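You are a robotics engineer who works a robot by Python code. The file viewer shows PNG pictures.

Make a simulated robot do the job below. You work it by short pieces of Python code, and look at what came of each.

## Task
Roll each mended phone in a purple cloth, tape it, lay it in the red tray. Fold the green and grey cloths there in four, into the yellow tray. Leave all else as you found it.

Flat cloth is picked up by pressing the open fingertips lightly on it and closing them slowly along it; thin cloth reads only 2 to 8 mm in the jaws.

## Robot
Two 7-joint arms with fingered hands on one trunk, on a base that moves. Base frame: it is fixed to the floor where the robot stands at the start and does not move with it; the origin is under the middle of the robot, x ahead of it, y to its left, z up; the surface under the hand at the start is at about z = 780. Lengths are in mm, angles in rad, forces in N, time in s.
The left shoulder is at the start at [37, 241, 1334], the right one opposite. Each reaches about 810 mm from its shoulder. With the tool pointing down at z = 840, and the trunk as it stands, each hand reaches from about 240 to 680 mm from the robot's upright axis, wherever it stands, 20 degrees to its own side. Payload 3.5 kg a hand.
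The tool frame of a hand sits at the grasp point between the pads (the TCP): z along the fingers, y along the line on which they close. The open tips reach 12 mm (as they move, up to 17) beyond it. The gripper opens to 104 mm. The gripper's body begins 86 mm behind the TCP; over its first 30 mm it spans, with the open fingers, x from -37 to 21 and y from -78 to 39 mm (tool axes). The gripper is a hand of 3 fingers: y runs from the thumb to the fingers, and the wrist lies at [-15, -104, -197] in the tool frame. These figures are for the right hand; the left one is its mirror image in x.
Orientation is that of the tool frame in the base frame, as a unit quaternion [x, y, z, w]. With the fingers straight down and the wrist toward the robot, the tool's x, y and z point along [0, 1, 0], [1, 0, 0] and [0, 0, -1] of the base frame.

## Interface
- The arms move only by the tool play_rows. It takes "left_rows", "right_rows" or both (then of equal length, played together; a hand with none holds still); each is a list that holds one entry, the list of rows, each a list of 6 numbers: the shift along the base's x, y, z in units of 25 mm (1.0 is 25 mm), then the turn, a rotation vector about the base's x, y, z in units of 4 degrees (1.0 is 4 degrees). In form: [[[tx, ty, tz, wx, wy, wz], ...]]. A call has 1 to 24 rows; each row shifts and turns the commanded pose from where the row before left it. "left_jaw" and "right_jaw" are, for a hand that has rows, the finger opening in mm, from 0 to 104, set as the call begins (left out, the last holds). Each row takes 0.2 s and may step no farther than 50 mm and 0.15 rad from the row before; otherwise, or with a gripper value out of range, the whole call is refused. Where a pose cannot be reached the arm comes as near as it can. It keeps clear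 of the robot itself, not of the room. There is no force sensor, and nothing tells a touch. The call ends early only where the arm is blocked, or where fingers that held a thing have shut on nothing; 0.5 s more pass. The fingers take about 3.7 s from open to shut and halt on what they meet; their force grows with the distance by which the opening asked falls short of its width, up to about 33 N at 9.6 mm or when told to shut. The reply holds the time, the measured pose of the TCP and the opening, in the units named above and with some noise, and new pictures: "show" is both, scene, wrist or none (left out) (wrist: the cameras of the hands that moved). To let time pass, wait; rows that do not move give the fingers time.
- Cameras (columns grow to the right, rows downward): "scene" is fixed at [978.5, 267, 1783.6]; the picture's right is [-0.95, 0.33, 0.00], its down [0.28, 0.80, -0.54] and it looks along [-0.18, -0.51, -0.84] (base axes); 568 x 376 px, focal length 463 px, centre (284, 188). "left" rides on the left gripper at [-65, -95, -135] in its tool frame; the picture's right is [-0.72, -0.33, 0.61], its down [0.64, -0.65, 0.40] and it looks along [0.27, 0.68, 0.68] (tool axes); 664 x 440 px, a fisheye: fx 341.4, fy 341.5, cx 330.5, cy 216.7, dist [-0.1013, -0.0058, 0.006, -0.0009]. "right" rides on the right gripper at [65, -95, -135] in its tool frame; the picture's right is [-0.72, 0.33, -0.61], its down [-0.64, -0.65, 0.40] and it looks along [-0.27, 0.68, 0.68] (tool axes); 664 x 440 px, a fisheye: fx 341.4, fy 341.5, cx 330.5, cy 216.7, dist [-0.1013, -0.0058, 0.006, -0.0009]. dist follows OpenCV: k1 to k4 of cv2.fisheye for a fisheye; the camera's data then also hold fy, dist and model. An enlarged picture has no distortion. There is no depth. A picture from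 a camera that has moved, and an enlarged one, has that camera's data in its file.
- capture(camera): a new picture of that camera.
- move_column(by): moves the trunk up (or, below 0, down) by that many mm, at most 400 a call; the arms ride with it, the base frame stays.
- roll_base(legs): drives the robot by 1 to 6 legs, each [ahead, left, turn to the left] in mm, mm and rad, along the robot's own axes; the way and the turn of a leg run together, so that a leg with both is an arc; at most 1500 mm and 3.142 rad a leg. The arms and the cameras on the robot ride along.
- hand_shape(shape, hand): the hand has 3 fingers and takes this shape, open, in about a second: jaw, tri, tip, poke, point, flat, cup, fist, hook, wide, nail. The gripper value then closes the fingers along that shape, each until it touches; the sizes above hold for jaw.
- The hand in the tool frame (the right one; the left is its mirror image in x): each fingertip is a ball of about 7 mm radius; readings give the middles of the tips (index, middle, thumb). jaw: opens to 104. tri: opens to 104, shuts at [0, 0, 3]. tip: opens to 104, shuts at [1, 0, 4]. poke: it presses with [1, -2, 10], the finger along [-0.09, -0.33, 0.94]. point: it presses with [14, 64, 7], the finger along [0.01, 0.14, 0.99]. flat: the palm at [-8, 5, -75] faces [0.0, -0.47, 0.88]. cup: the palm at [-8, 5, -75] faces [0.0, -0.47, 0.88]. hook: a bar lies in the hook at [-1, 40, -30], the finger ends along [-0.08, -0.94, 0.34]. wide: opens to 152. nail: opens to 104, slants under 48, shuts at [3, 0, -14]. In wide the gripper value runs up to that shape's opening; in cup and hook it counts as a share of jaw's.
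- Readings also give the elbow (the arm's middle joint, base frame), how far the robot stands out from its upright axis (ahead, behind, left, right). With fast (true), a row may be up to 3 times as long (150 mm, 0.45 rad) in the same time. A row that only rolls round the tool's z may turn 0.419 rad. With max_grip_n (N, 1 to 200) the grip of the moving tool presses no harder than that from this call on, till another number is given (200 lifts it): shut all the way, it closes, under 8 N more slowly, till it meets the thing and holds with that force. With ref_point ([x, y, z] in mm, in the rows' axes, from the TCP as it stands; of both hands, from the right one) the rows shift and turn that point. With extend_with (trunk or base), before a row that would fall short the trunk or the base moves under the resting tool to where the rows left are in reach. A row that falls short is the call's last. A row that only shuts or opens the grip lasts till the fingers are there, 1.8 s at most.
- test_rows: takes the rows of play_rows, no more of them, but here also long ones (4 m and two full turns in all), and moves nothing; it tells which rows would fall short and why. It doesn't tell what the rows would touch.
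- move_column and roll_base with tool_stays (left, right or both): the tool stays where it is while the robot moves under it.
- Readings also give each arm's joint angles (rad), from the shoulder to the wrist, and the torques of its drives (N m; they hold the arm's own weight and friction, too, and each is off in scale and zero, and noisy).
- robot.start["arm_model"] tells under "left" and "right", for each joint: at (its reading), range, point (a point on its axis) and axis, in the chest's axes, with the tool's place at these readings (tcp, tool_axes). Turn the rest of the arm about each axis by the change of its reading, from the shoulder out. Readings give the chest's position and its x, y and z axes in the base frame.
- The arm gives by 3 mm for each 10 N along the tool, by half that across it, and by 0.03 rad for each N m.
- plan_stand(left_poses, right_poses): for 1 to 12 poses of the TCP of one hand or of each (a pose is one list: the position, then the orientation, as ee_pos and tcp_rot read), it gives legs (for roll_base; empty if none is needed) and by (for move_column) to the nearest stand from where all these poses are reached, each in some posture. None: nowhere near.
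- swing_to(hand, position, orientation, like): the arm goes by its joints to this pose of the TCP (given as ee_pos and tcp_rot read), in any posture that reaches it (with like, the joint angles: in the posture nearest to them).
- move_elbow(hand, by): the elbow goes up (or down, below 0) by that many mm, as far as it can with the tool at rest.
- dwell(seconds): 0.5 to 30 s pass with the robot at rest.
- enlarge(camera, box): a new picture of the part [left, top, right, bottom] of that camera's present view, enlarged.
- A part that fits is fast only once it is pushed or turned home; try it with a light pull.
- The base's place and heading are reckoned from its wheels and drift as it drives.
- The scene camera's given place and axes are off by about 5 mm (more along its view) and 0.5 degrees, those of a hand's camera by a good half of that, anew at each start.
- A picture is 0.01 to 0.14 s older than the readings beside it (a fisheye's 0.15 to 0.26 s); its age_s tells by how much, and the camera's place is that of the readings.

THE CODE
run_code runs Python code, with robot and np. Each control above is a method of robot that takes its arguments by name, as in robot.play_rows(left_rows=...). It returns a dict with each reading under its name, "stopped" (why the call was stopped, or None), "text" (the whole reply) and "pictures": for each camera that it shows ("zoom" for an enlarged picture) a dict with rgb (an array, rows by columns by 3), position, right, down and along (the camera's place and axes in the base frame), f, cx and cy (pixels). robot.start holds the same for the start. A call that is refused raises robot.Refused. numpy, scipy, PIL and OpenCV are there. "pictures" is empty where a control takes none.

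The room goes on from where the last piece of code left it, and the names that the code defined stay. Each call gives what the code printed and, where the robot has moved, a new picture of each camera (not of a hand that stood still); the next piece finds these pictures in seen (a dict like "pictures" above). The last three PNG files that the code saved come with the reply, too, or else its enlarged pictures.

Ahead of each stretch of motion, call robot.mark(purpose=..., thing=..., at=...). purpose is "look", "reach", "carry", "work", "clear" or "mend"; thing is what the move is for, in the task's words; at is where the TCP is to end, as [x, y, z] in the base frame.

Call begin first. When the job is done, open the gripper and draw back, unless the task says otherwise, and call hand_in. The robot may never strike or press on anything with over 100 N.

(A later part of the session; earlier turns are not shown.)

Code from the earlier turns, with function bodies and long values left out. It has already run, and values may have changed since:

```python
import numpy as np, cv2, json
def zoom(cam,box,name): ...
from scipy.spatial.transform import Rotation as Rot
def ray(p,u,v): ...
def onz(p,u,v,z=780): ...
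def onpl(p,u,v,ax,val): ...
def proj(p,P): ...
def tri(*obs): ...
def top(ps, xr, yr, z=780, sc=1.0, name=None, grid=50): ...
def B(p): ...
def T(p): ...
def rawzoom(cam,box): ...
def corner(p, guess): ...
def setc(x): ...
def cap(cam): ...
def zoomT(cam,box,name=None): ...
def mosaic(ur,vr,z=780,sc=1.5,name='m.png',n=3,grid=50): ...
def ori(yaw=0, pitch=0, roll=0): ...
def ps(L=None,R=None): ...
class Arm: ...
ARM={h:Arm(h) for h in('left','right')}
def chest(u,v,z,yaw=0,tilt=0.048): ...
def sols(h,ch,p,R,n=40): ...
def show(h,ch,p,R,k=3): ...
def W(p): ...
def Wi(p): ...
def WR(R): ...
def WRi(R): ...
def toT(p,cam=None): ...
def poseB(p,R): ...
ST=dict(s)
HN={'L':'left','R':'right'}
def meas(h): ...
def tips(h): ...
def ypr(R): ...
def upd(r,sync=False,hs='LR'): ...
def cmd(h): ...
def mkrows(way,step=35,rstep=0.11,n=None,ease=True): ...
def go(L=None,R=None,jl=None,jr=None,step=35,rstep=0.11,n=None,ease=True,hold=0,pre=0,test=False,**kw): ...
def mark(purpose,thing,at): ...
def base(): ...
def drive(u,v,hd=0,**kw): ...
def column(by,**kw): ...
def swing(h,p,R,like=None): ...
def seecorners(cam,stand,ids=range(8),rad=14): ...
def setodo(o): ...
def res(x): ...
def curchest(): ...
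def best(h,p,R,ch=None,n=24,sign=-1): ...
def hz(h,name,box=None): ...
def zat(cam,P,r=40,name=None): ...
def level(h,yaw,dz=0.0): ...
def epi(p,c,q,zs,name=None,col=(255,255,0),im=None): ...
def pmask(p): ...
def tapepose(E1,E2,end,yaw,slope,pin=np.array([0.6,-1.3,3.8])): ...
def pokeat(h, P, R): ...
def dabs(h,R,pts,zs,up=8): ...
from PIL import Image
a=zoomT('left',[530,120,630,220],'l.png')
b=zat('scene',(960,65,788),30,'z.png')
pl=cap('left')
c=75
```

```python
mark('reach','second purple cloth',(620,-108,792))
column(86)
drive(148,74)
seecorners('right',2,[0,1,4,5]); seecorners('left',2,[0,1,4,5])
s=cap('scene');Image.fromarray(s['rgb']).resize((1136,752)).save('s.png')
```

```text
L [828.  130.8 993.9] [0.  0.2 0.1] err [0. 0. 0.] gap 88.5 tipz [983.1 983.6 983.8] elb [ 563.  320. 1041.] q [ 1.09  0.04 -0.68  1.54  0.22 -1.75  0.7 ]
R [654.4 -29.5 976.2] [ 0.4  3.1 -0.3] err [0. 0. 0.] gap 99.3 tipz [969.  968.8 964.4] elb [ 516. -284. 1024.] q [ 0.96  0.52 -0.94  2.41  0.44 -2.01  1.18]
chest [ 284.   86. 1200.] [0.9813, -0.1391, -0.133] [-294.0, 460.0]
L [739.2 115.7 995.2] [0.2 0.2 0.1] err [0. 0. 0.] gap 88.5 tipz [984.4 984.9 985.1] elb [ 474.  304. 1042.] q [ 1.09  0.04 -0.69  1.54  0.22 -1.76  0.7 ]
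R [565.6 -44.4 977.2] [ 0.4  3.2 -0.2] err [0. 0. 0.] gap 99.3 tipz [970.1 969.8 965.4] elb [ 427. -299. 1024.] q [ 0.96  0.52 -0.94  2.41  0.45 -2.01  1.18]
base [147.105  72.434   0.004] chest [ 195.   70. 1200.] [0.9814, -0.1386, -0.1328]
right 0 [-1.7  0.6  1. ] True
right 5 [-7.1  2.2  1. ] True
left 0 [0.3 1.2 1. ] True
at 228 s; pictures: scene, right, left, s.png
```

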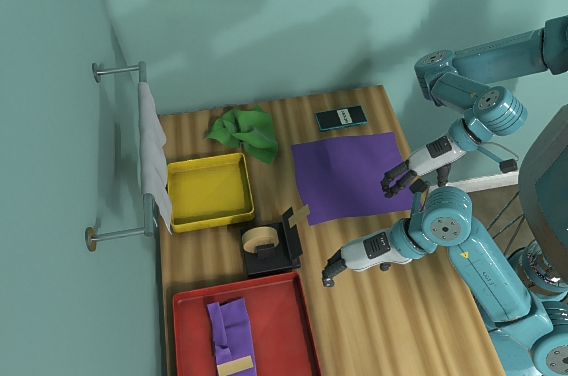

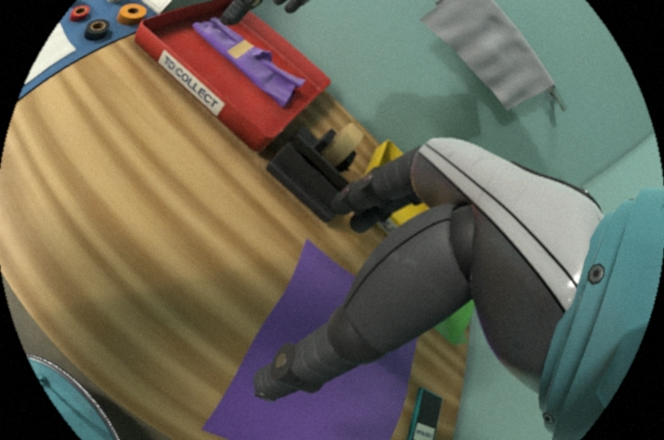

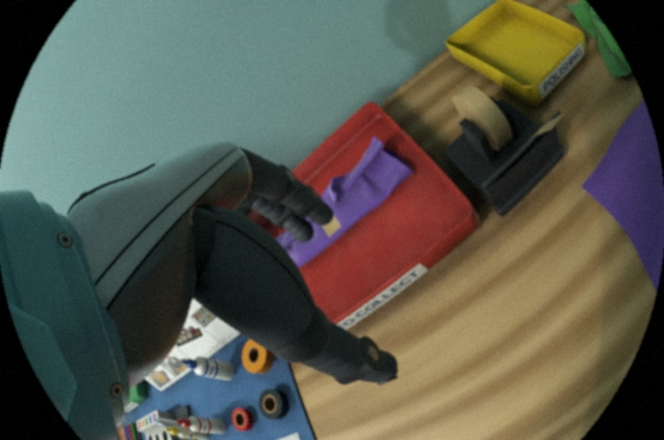

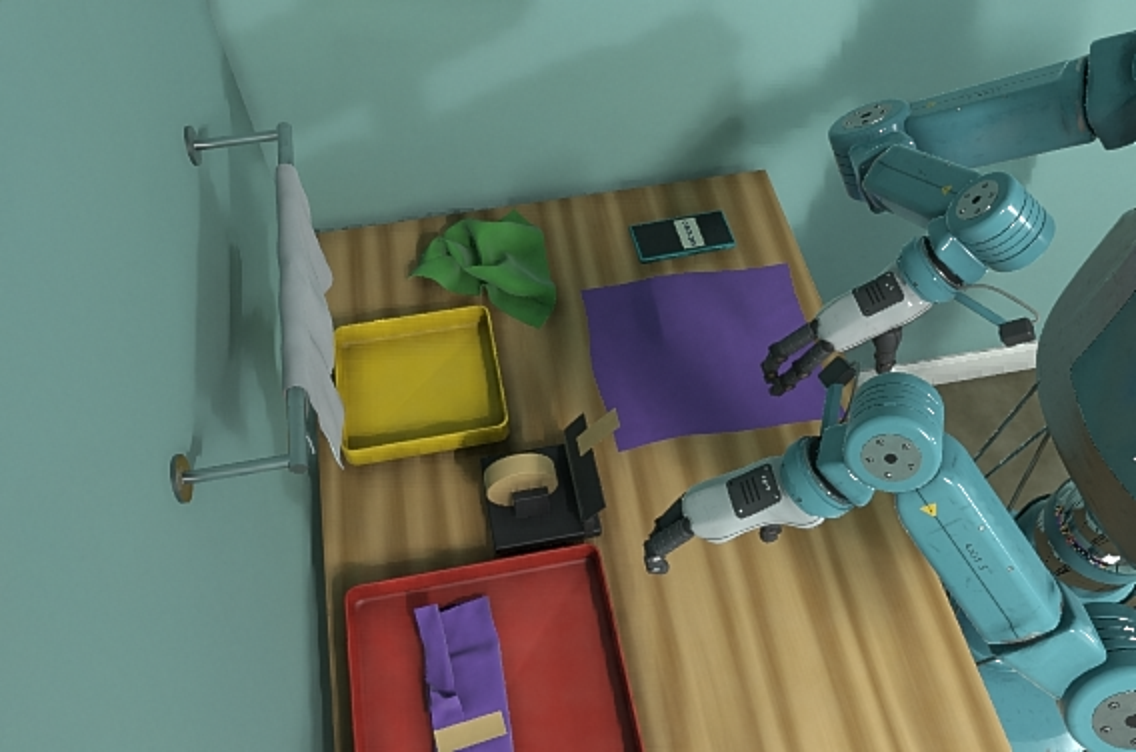

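```python
Rr=level('R',-2)
LW=[((640,290,950),ori(-45,0)),((545,385,900),ori(-85,0))]
RW=[((612,-108,850),Rr),((621,-115,802),Rr)]
if go(L=LW,R=RW,test=True):
    go(L=LW,R=RW,jl=40,jr=104)
    Rr=level('R',-2)
    go(R=[((621,-115,790.8),Rr)],n=3)
    hz('R','r.png',[150,140,450,440])
```

```text
16 rows: every row is in reach
L [544.4 385.2 899.8] [-85.2  -0.    0. ] err [-0.6  0.2 -0.2] gap 39.0 tipz [888.5 888.6 889.7] elb [ 285.  570. 1056.] q [ 0.43  1.06 -0.26  1.86  1.68 -1.46 -1.08]
R [ 620.2 -115.4  802.1] [-1.8  1.1  0.1] err [-0.8 -0.4  0.1] gap 99.3 tipz [793.  792.6 792.4] elb [ 351. -357. 1001.] q [ 0.68  0.74 -1.03  2.01  0.25 -1.31  1.13]
R [ 620.6 -115.3  791.5] [-1.8  1.1  0.1] err [-0.4 -0.3  0.7] gap 99.3 tipz [782.4 782.  781.8] elb [ 348. -354.  997.] q [ 0.66  0.74 -1.04  1.98  0.23 -1.29  1.13]
at 233 s; pictures: scene, right, left, r.png
```

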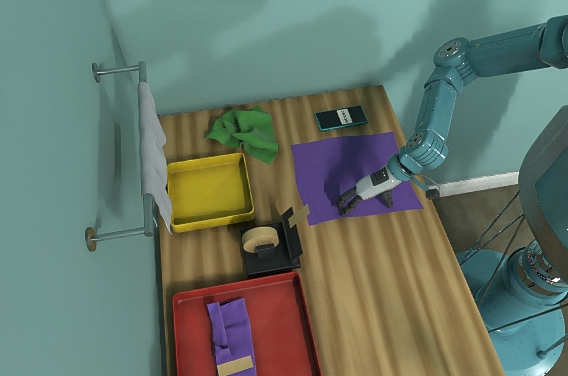

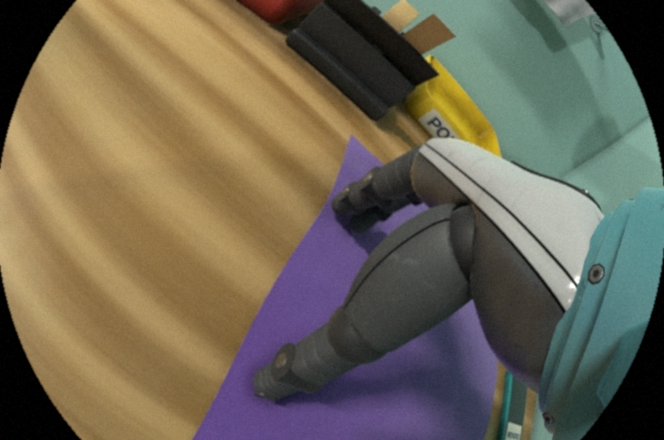

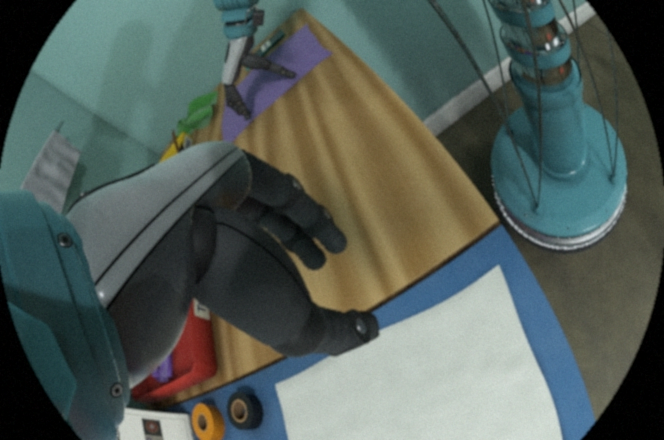

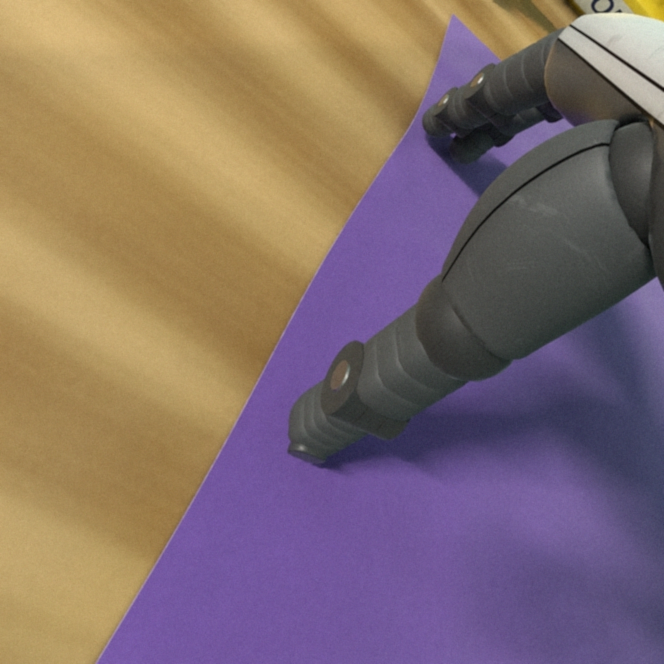

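```python
mark('carry','second purple cloth',(624,177,790))
Rr=level('R',-2)
go(R=[((621,-115,789.6),Rr)],n=1)
go(R=[((624,177,789.6),level('R',0))],step=22)
mosaic((430,830),(-130,260),781,2.2,'m.png',grid=20)
```

```text
R [ 620.6 -115.3  790.8] [-1.8  1.1  0.1] err [-0.4 -0.3  1.2] gap 99.3 tipz [781.7 781.3 781.2] elb [ 348. -354.  997.] q [ 0.66  0.74 -1.04  1.98  0.23 -1.28  1.13]
R [623.1 176.5 790.7] [ 0.   1.3 -0.1] err [-0.9 -0.5  1.1] gap 93.6 tipz [781.7 781.4 780.3] elb [ 432. -106.  998.] q [ 0.94 -0.12 -1.39  1.31  0.12 -1.46  1.37]
at 237 s; pictures: scene, right, m.png
```

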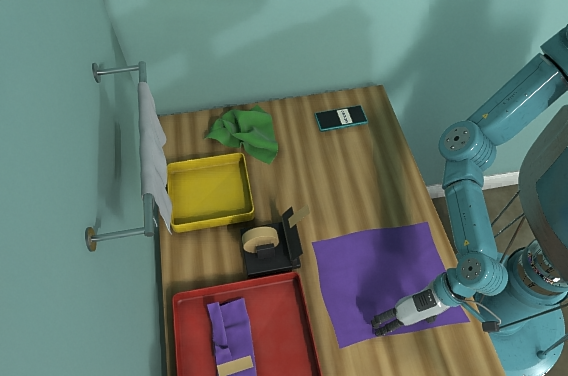

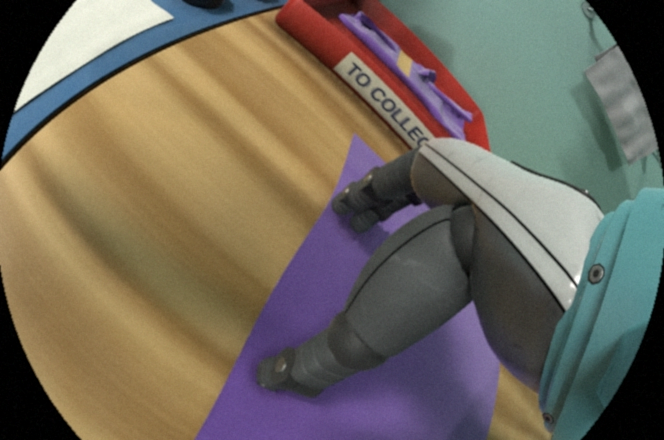

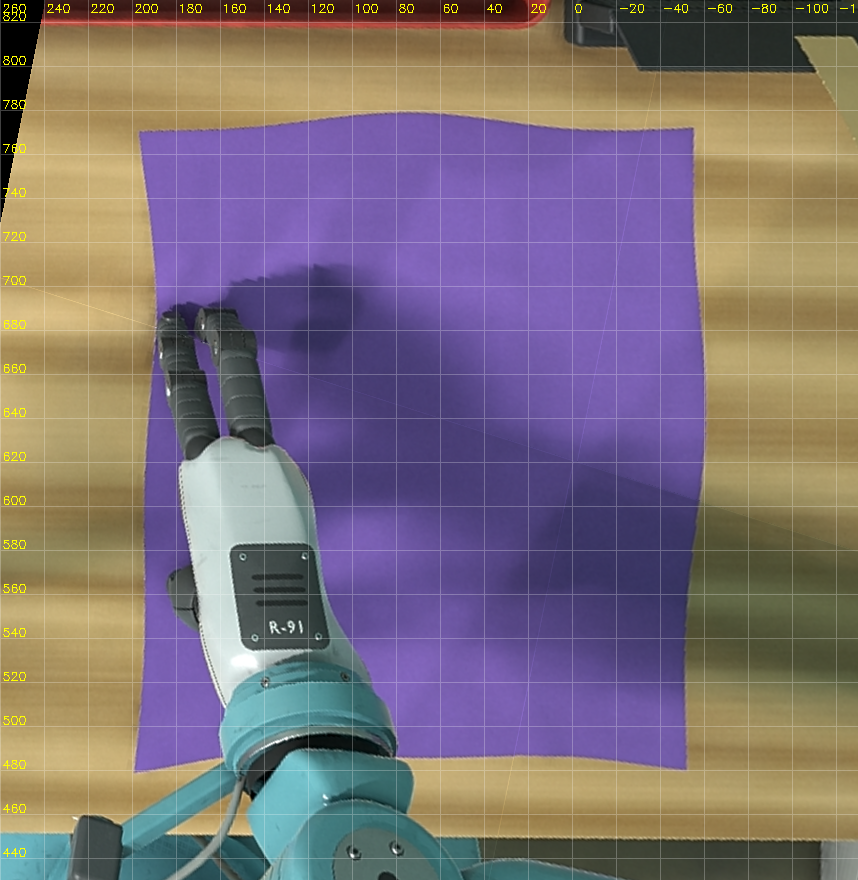

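```python
z=zat('scene',(602,-411,789),70)
top([z],(510,690),(-470,-350),789,5,'t.png',10)
mark('reach','teal mended phone',(602,-411,791.5))
RW=[((622,172,815),None),((615,60,880),ori(-15,0)),((605,-300,880),ori(-75,0)),((602,-411,845),ori(-89,0.6))]
print(go(R=RW,test=True))
```

```text
20 rows: every row is in reach
True
at 237 s; pictures: scene, t.png
```

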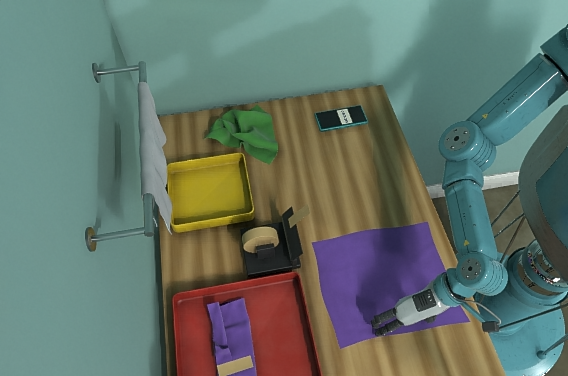

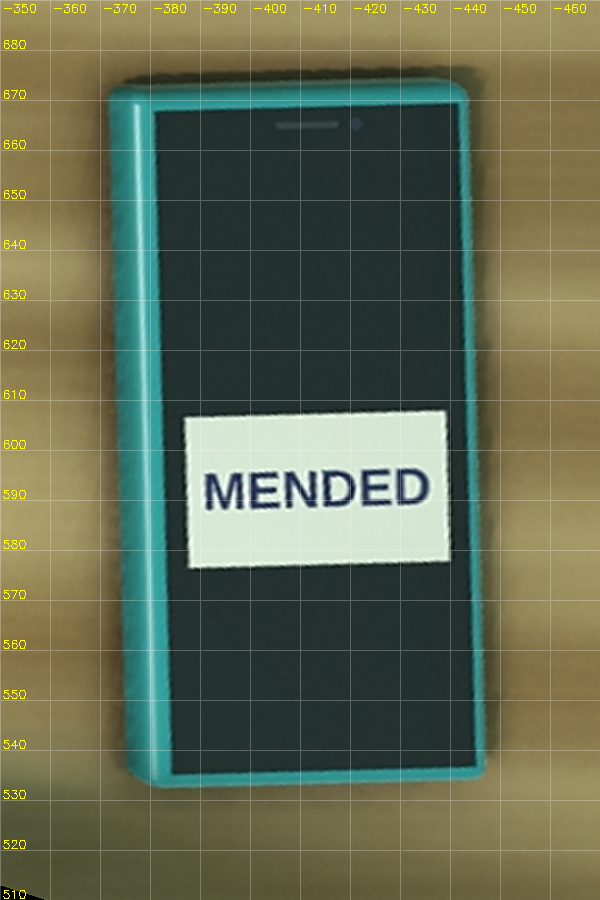

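```python
RW[-1]=((602.5,-412,835),ori(-88.6,0.6))
go(R=RW,jr=88)
pr=cap('right'); top([pr],(510,690),(-470,-350),789,5,'t.png',10)
```

```text
R [ 601.4 -412.6  835. ] [-88.6   0.7   0.3] err [-1.1 -0.6  0. ] gap 89.1 tipz [824.5 824.2 823.8] elb [ 337. -425. 1089.] q [ 0.9   1.09 -1.06  1.7   0.63 -1.73  2.1 ]
at 242 s; pictures: scene, right, t.png
```

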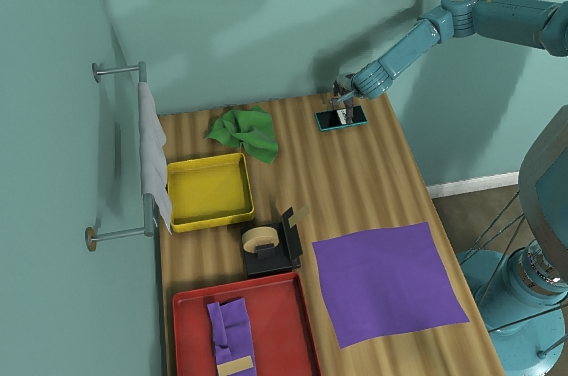

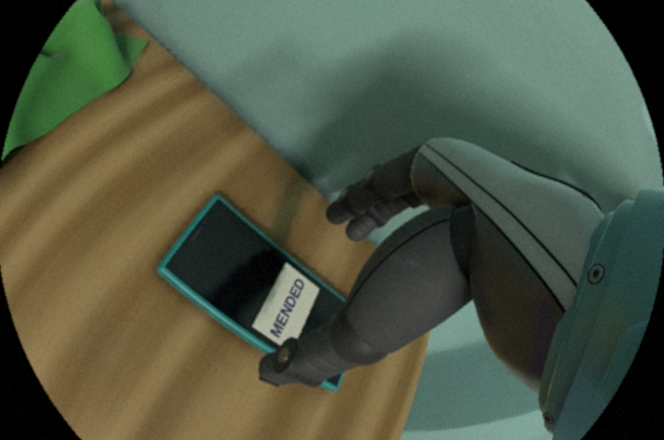

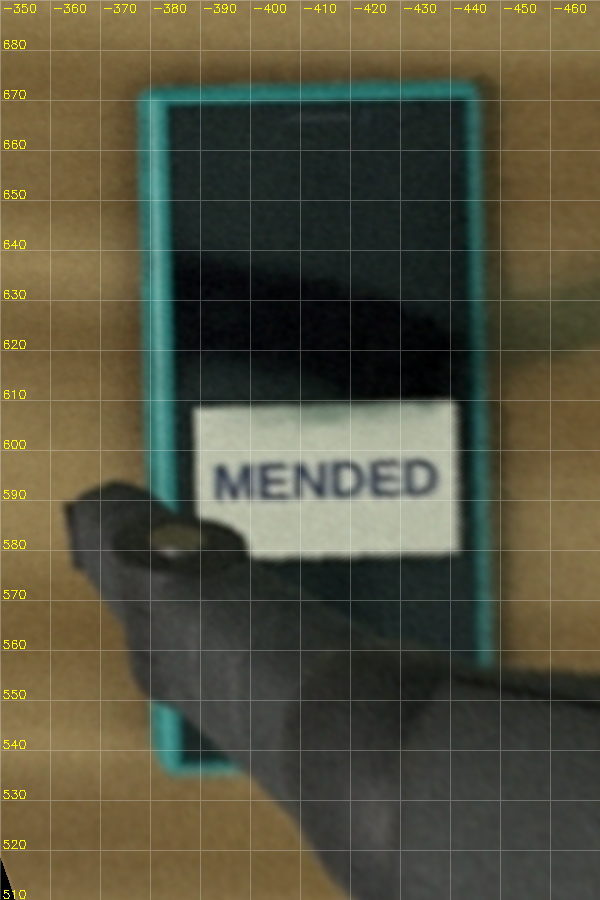

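```python
go(R=[((606,-414,791.5),level('R',-88.6))],n=4)
go(R=[(None,None)],jr=0,n=1,hold=3,max_grip_n=14)
print(ST['right_fingertips'])
if 58<ST['right_finger_gap']<70:
    mark('carry','teal mended phone',(602,72,792))
    go(R=[((606,-408,830),None)],n=4)
    print(ST['right_fingertips'])
    hz('R','r.png',[150,140,450,440])
```

```text
R [ 604.9 -414.7  791.5] [-88.6   0.7   0.2] err [-1.1 -0.7  0. ] gap 89.1 tipz [781.  780.7 780.3] elb [ 341. -414. 1070.] q [ 0.84  1.02 -1.08  1.58  0.57 -1.64  2.11]
R [ 604.8 -414.2  791.8] [-88.6   0.3   0. ] err [-1.2 -0.2  0.3] gap 62.1 tipz [780.8 781.3 781.3] elb [ 341. -414. 1071.] q [ 0.84  1.02 -1.08  1.58  0.58 -1.64  2.11]
[[5.8, 38.0, 4.2], [-11.0, 38.7, 3.7], [-0.1, -38.7, 3.3]]
R [ 605.2 -408.4  830.6] [-88.6   0.5   0. ] err [-0.8 -0.4  0.6] gap 62.1 tipz [819.7 820.2 820.4] elb [ 340. -421. 1083.] q [ 0.88  1.06 -1.04  1.68  0.61 -1.74  2.09]
[[5.8, 38.0, 4.2], [-11.0, 38.7, 3.7], [0.0, -39.7, 2.9]]
at 246 s; pictures: scene, right, r.png
```

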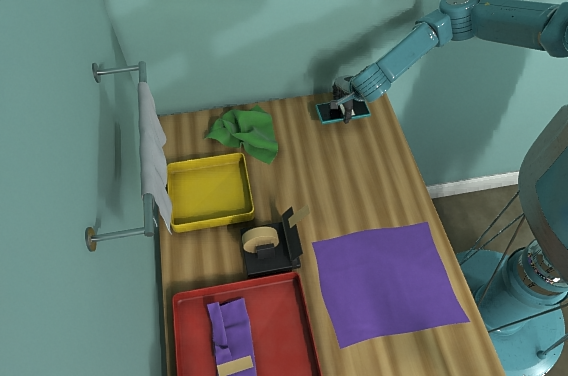

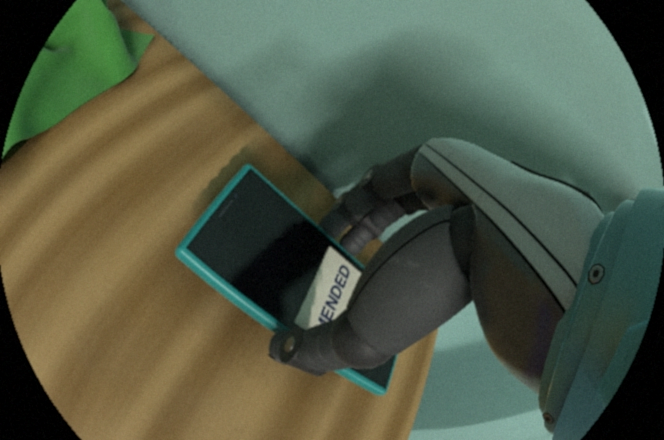

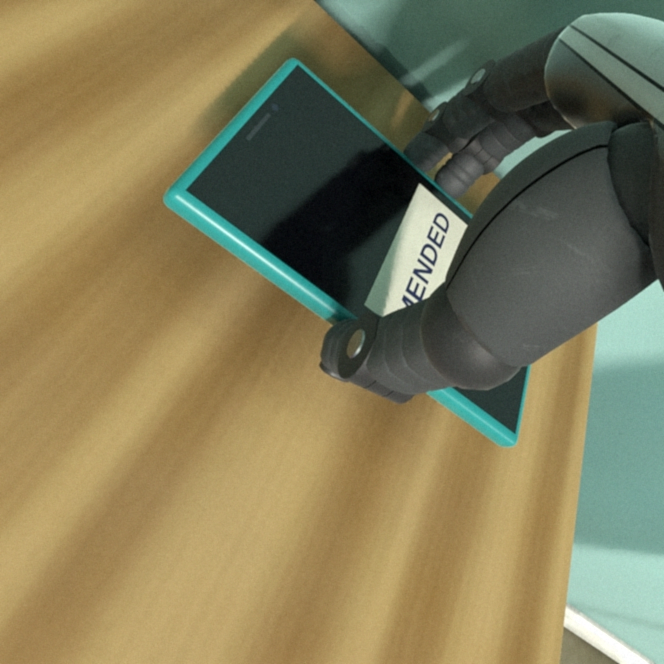

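```python
go(R=[((606,-250,845),ori(-62,0.5)),((606,20,835),ori(-6,0.5)),((606,71,815),ori(0,0.5)),((606.5,72,793),ori(0,0.5))],step=30)
go(R=[(None,None)],jr=80,n=1,hold=2)
print(ST['right_fingertips'],ST['left_fingertips'])
pr=cap('right'); top([pr],(450,720),(-70,220),789,3.2,'t.png',20)
```

```text
R [605.5  71.3 792.5] [ 0.2  0.7 -0.1] err [-1.  -0.7 -0.5] gap 62.4 tipz [781.7 782.3 781.7] elb [ 453. -218. 1017.] q [ 1.05  0.26 -1.55  1.74  0.27 -1.49  1.52]
R [605.4  71.4 792.6] [ 0.2  0.6 -0. ] err [-1.1 -0.6 -0.4] gap 82.5 tipz [782.4 782.6 781.9] elb [ 452. -218. 1017.] q [ 1.05  0.26 -1.55  1.74  0.27 -1.49  1.52]
[[5.4, 46.6, 3.7], [-11.0, 47.1, 3.5], [-0.1, -47.2, 3.2]] [[-5.8, 26.3, 4.3], [11.3, 26.2, 4.2], [-0.6, -28.1, 3.1]]
at 252 s; pictures: scene, right, t.png
```

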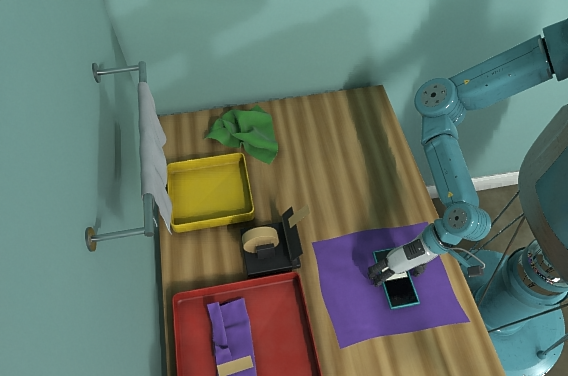

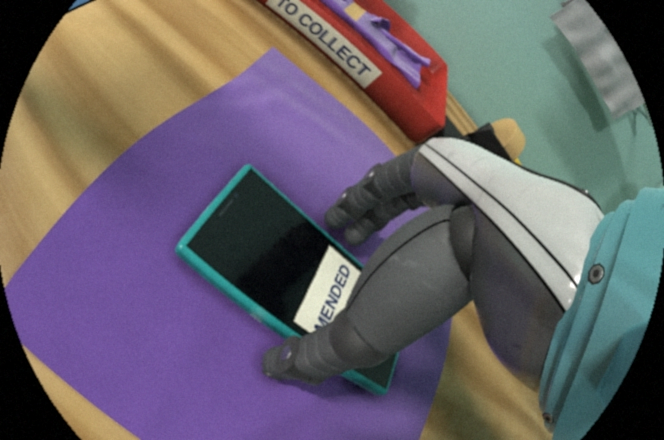

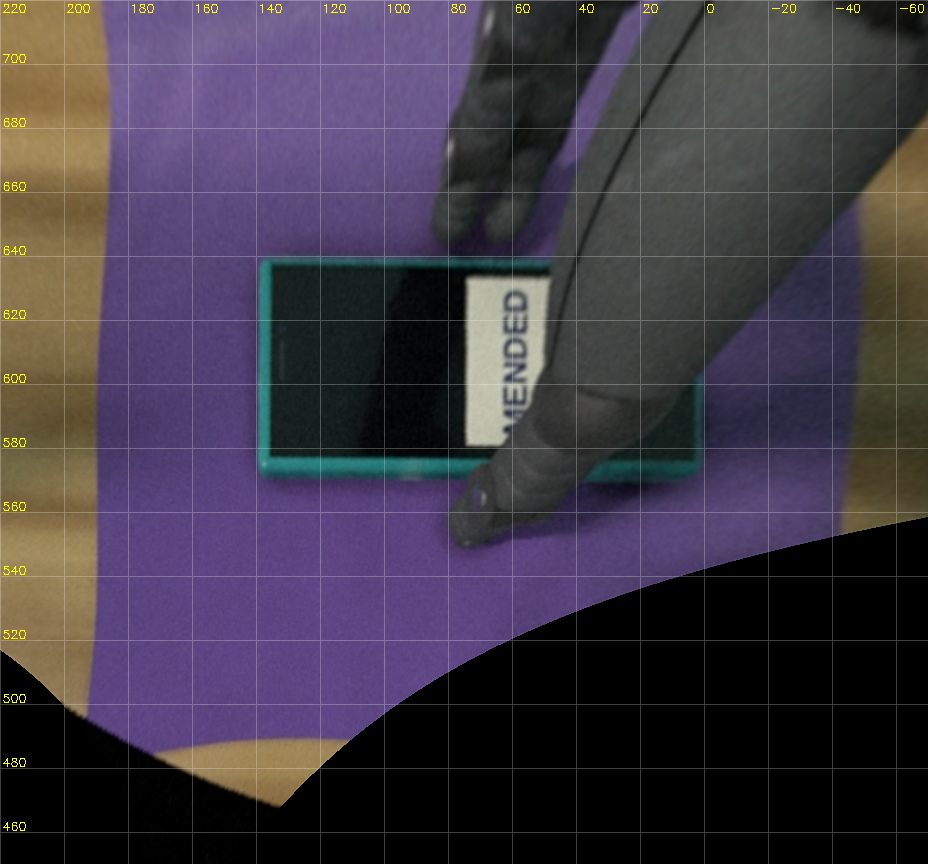

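```python
def lean(h,l,pitch=0):  # closing axis along v; l>0: fingers point forward
    return Rot.from_euler('y',-l,degrees=True).as_matrix()@ori(90 if h=='R' else -90,pitch)
print(lean('R',30)[:,2],lean('L',30)[:,2])
mark('reach','near edge of purple cloth',(491,-14,791))
RW=[((605,71,815),None),((570,35,850),ori(35,5)),((500,-14,835),lean('R',20)),((489,-14,805),lean('R',28))]
LW=[((500,200,850),lean('L',20)),((489,158,805),lean('L',28))]
print(go(L=LW,R=RW,test=True))
print(go(L=LW+[((574,140,865),lean('L',0)),((650,140,803),lean('L',-35))],R=RW+[((574,4,865),lean('R',0)),((650,4,803),lean('R',-35))],test=True))
```

```text
[ 0.5    0.    -0.866] [ 0.5    0.    -0.866]
24 rows: every row is in reach
True
38 rows: left hand would fall short: row 13, 14, 15, 16, 17, 18, 19 (row 13: the arm is stretched; short by 5.0 mm and 0.035 rad; the last pose is in reach with the trunk moved by -150.0 mm; with extend_with the robot looks for a place from which the rows are in reach)
right hand would fall short: row 19 (row 19: the arm is stretched; short by 21.0 mm and 0.087 rad; the last pose is in reach with the trunk moved by -150.0 mm; with extend_with the robot looks for a place from which the rows are in reach)
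False
at 252 s; pictures: scene
```

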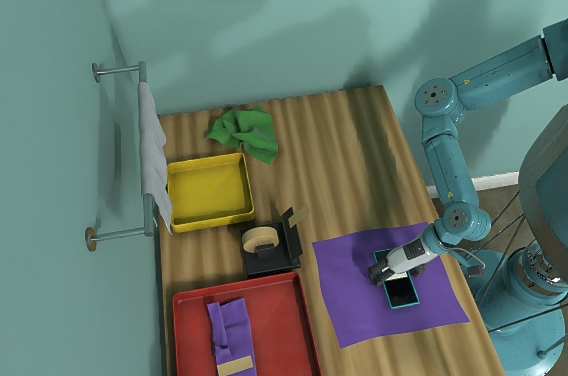

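```python
ok=go(L=LW+[((574,140,865),lean('L',5)),((650,140,803),lean('L',-20))],R=RW+[((574,4,865),lean('R',5)),((650,4,803),lean('R',-20))],test=True)
```

```text
34 rows: every row is in reach
at 252 s; pictures: scene
```

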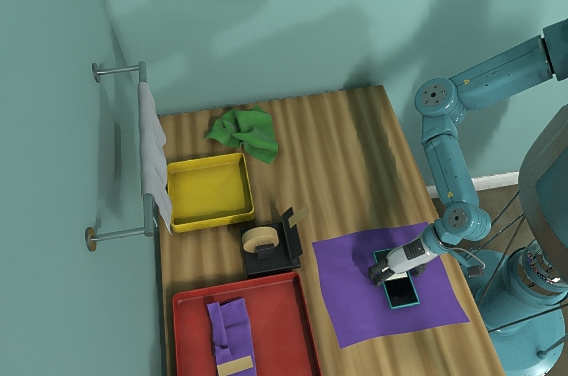

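```python
go(L=[((540,365,895),None),((520,280,870),lean('L',10))],R=[((605,71,818),None),((560,30,850),ori(42,3))])
upd(robot.hand_shape(shape='tip',hand='left'),hs='L'); upd(robot.hand_shape(shape='tip',hand='right'),hs='R')
go(L=[((495,170,835),lean('L',22)),((489,158,805),lean('L',28))],R=[((497,-12,835),lean('R',20)),((489,-14,805),lean('R',28))],jl=36,jr=36)
print(ST['left_fingertips'],ST['right_fingertips']); print(tips('L').round(1),tips('R').round(1))
a=hz('L','l.png',[200,120,520,440]);b=hz('R','r.png',[140,120,460,440])
mosaic((430,700),(-100,240),781,2.6,'m.png',grid=20)
```

```text
L [519.2 279.3 870.4] [-90.2  -0.1   9.9] err [-0.8 -0.7  0.4] gap 39.0 tipz [858.1 861.1 860.3] elb [ 279.  547. 1018.] q [ 0.34  0.93 -0.4   2.17  1.37 -1.26 -0.93]
R [558.4  28.9 850.2] [42.1  2.9 -0.1] err [-1.6 -1.1  0.2] gap 82.5 tipz [841.9 842.1 837.6] elb [ 442. -333. 1081.] q [ 1.24  0.66 -1.63  2.14  0.52 -1.02  0.96]
L [519.4 279.6 870.4] [-90.2  -0.1   9.8] err [-0.6 -0.4  0.4] gap 94.2 tipz [861.1 909.2 861.6] elb [ 279.  547. 1018.] q [ 0.34  0.93 -0.4   2.17  1.37 -1.27 -0.93]
R [558.6  29.3 850.3] [42.   2.8 -0.1] err [-1.4 -0.7  0.3] gap 97.5 tipz [843.  888.5 840. ] elb [ 442. -332. 1080.] q [ 1.24  0.66 -1.63  2.14  0.52 -1.02  0.96]
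L [488.4 157.8 805.4] [-90.    0.2  27.9] err [-0.6 -0.2  0.4] gap 35.1 tipz [794.4 845.9 795.7] elb [238. 481. 947.] q [ 0.14  0.66 -0.72  2.3   0.56 -1.01 -0.79]
R [487.7 -14.7 805.1] [ 90.2  -0.1 -27.9] err [-1.3 -0.7  0.1] gap 36.3 tipz [794.6 843.8 795.8] elb [ 400. -381. 1085.] q [ 1.21  0.86 -1.94  2.3   0.15 -0.7   0.26]
[[-1.0, 25.1, 4.1], [9.3, -3.9, -48.8], [0.2, -26.3, 3.0]] [[0.2, 24.9, 3.8], [-8.2, -3.6, -47.3], [0.0, -25.5, 2.6]]
[[489.4 132.7 801.4]
 [473.8 161.9 852.9]
 [490.  184.1 802.7]] [[489.2  10.2 801.6]
 [472.8 -18.3 850.8]
 [489.  -40.2 802.8]]
at 259 s; pictures: scene, right, left, l.png, r.png, m.png
```

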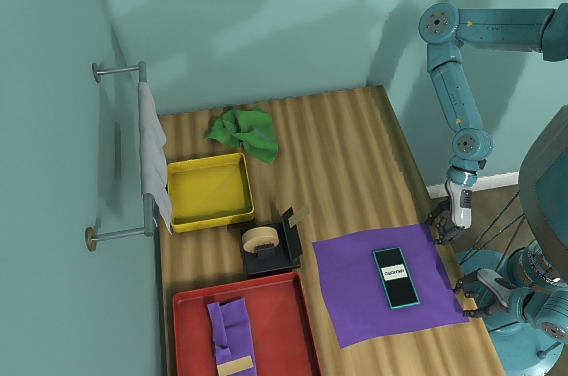

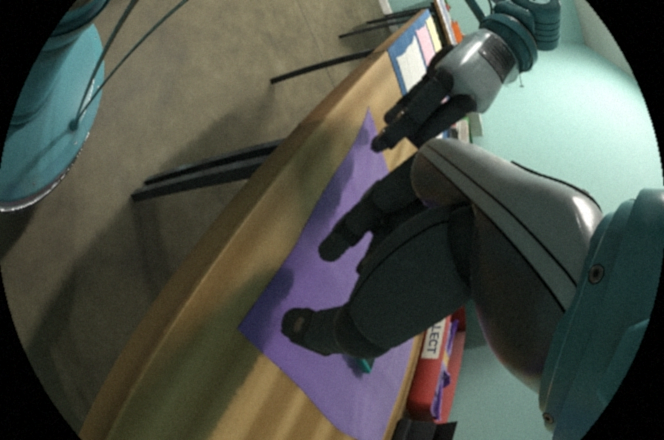

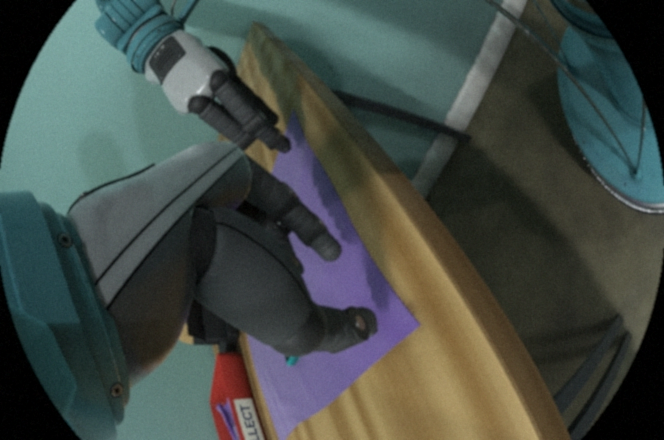

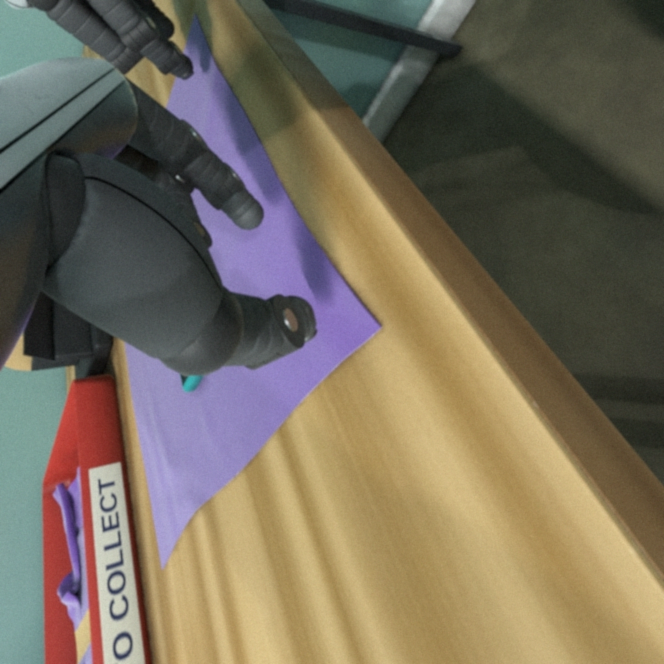

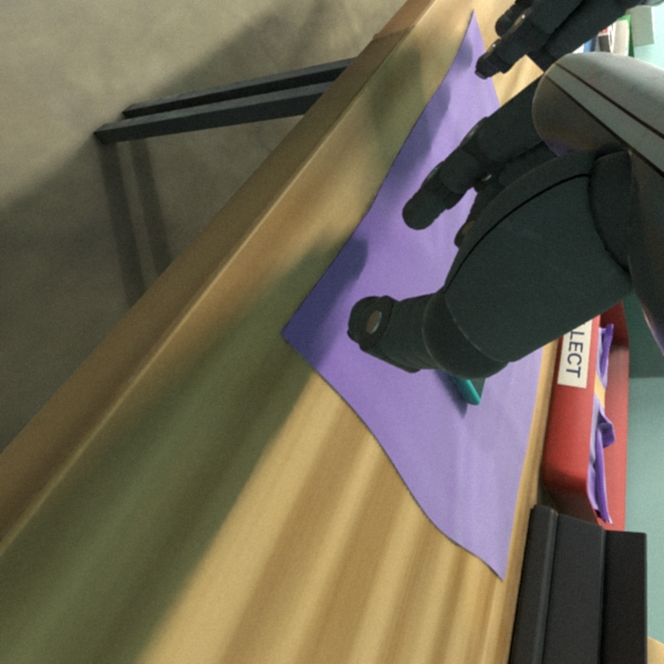

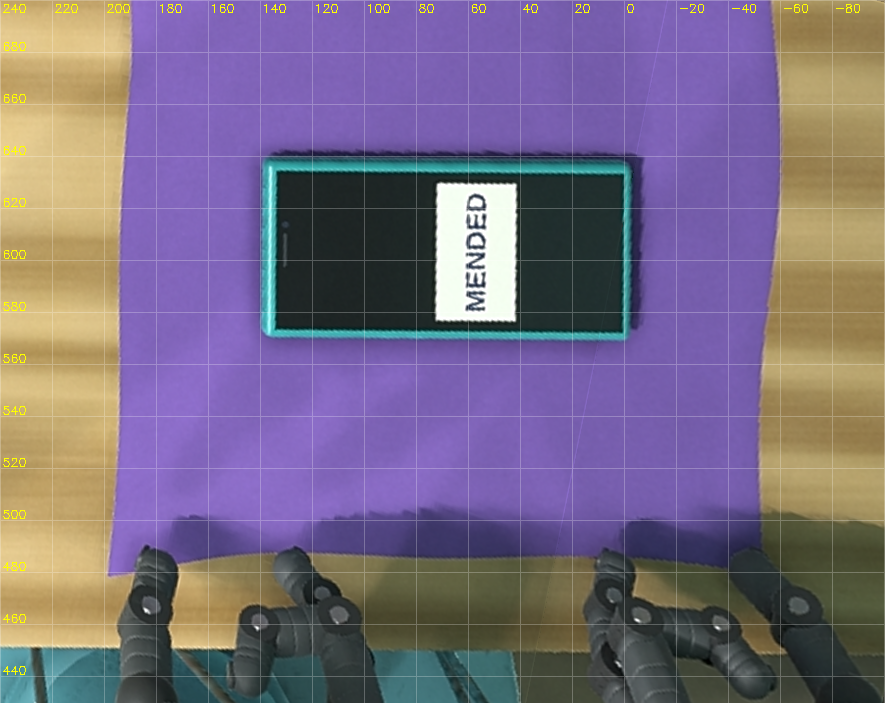

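```python
go(L=[((492.5,158,789.8),lean('L',28,1.6))],R=[((493,-14,789.6),lean('R',28,1.6))],n=3)
go(L=[((492.5,141,789.8),None)],R=[((493,3,789.6),None)],jl=0,jr=0,n=6,ease=False,hold=3,max_grip_n=20)
print(ST['left_fingertips'],ST['right_fingertips'])
a=hz('L','l.png',[250,180,450,380]);b=hz('R','r.png',[210,180,410,380])
mosaic((430,700),(-100,240),781,2.6,'m.png',grid=20)
```

```text
L [491.5 157.7 792.1] [-90.6   1.5  28.2] err [-1.  -0.3  2.3] gap 35.1 tipz [781.7 832.4 781.2] elb [237. 483. 949.] q [ 0.14  0.67 -0.72  2.24  0.59 -0.93 -0.84]
R [490.7 -13.8 792.1] [ 90.8   1.2 -28.2] err [-2.3  0.2  2.5] gap 36.6 tipz [782.2 830.6 783.4] elb [ 395. -381. 1077.] q [ 1.17  0.86 -1.93  2.24  0.1  -0.64  0.26]
L [493.  139.4 792.2] [-90.8   1.7  28.3] err [ 0.5 -1.6  2.4] gap 0.0 tipz [781.2 836.3 784.8] elb [240. 468. 939.] q [ 0.16  0.61 -0.75  2.22  0.55 -0.96 -0.82]
R [491.    2.5 792. ] [ 90.8   1.3 -28.1] err [-2.  -0.5  2.4] gap 0.0 tipz [781.7 830.9 780.8] elb [ 404. -369. 1069.] q [ 1.15  0.8  -1.91  2.23  0.11 -0.68  0.27]
[[-2.2, 1.6, 3.4], [9.2, -3.0, -53.2], [3.9, -5.4, 2.4]] [[1.6, 1.0, 2.9], [-9.1, -3.1, -47.3], [-1.7, -8.1, 5.4]]
at 262 s; pictures: scene, right, left, l.png, r.png, m.png
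```

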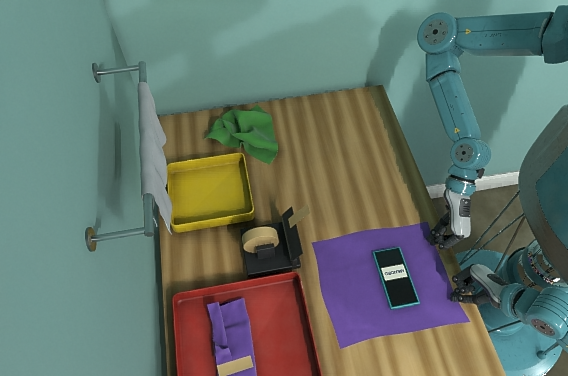

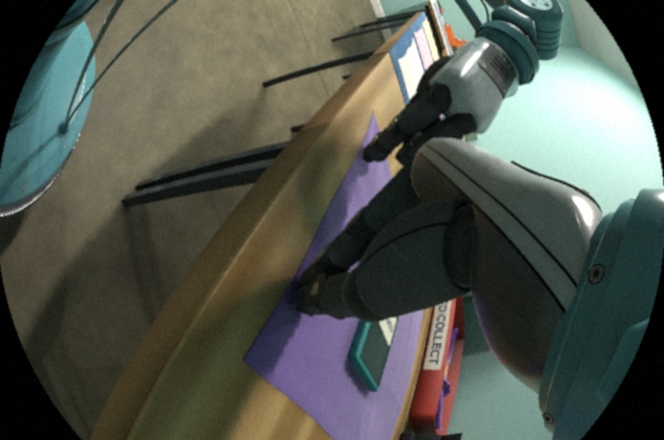

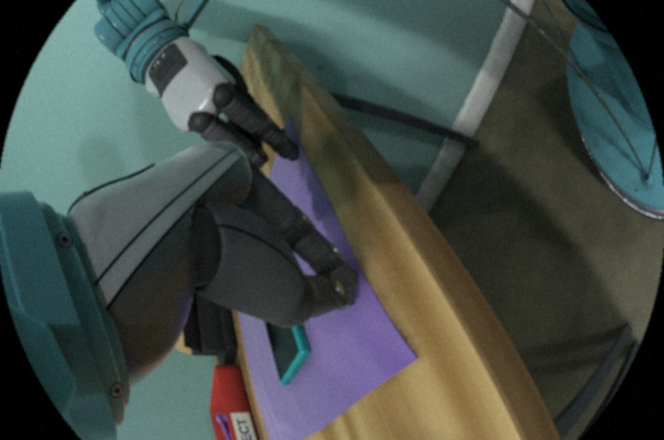

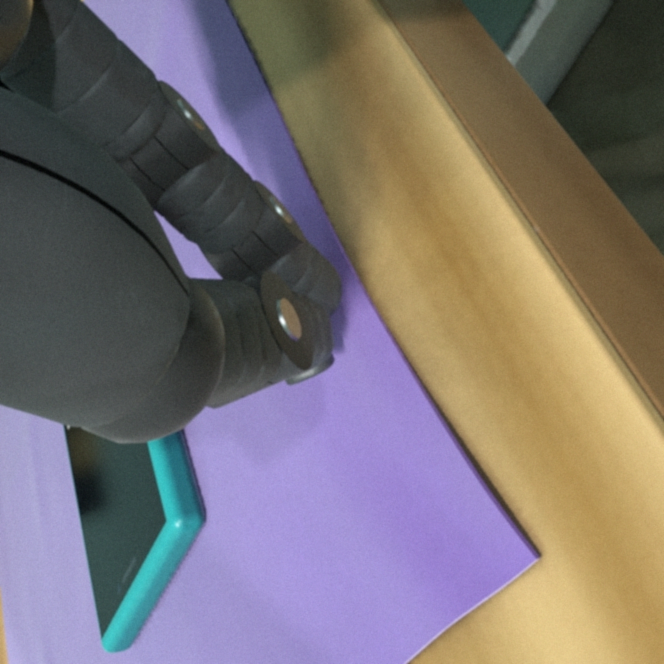

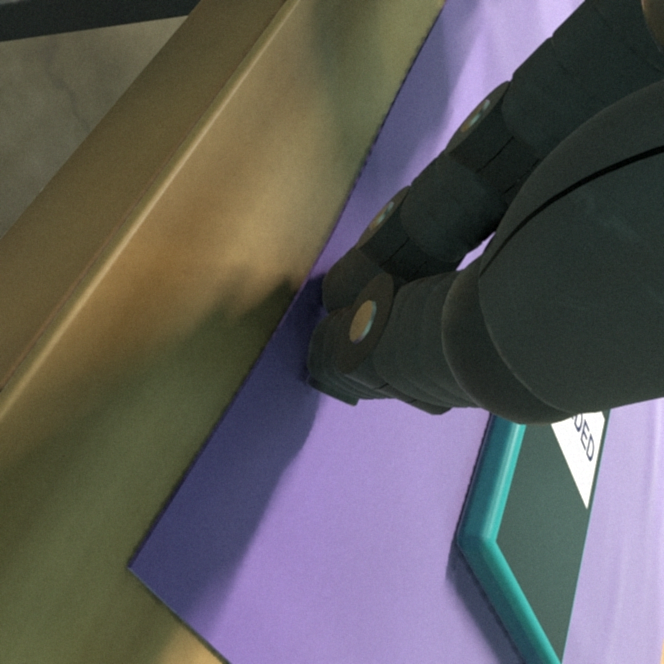

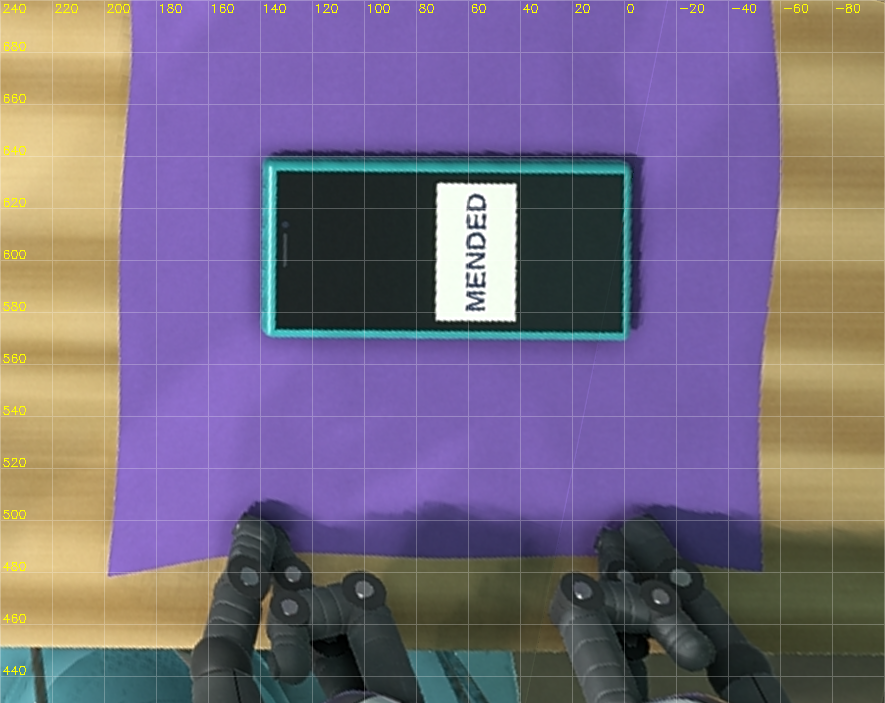

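```python
mark('mend','near corners of purple cloth',(507,-28,790))
go(L=[((494,146,803),lean('L',24)),((505,173,806),ori(-45,1.8))],R=[((494,-2,803),lean('R',24)),((507,-28,806),ori(45,1.8))],jl=39,jr=39,hold=1)
print(ST['left_fingertips'],ST['right_fingertips']); print(tips('L').round(1),tips('R').round(1))
def lev(h,yaw,dz=0.0):
    f=np.array(ST[HN[h]+'_fingertips'])
    if ST[HN[h]+'_shape']=='tip': return ori(yaw,float(np.degrees(np.arctan2(f[0,2]-f[2,2]+dz,f[0,1]-f[2,1]))))
    return level(h,yaw,dz)
go(L=[((505,173,789.6),lev('L',-45,0.6))],R=[((507,-28,789.6),lev('R',45,0.6))],n=4)
print(ST['left_fingertips'],ST['right_fingertips']); print(tips('L').round(1),tips('R').round(1))
a=hz('L','l.png',[250,180,450,380]);b=hz('R','r.png',[210,180,410,380])
```

```text
L [504.7 172.7 805.5] [-45.    1.7  -0.1] err [-0.3 -0.3 -0.5] gap 39.0 tipz [795.4 845.1 794. ] elb [221. 416. 912.] q [ 0.07  0.39 -0.45  2.25  0.44 -1.31 -0.12]
R [505.7 -28.9 806. ] [44.8  1.6  0.2] err [-1.3 -0.9  0. ] gap 37.2 tipz [795.9 846.2 795. ] elb [ 384. -385. 1065.] q [ 1.06  0.88 -1.65  2.25  0.37 -0.91  0.88]
[[0.2, 27.0, 3.9], [9.6, -3.2, -46.7], [-0.2, -27.4, 3.7]] [[0.2, 25.5, 3.8], [-9.1, -3.1, -47.3], [0.2, -26.8, 3.3]]
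[[524.  153.7 802.4]
 [508.3 182.8 852.1]
 [485.2 191.9 801. ]] [[523.8 -10.7 802.9]
 [509.1 -38.6 853.2]
 [486.7 -47.6 802. ]]
L [504.6 172.7 792.7] [-45.    1.    0.1] err [-0.4 -0.3  3.1] gap 39.6 tipz [782.3 832.4 781.5] elb [219. 414. 912.] q [ 0.06  0.39 -0.47  2.22  0.42 -1.28 -0.13]
R [505.6 -28.  792.3] [44.9  1.2 -0.2] err [-1.4 -0.   2.7] gap 37.2 tipz [782.  832.5 781.4] elb [ 383. -380. 1058.] q [ 1.03  0.86 -1.66  2.21  0.34 -0.89  0.88]
[[0.2, 27.0, 3.9], [9.6, -3.2, -46.7], [-0.2, -27.4, 3.7]] [[0.2, 25.5, 3.8], [-9.1, -3.1, -47.3], [0.2, -26.8, 3.3]]
[[523.9 153.7 789.3]
 [508.4 182.3 839.4]
 [485.1 191.9 788.5]] [[523.6  -9.8 789. ]
 [509.  -37.3 839.5]
 [486.6 -46.8 788.4]]
at 266 s; pictures: scene, right, left, l.png, r.png
```

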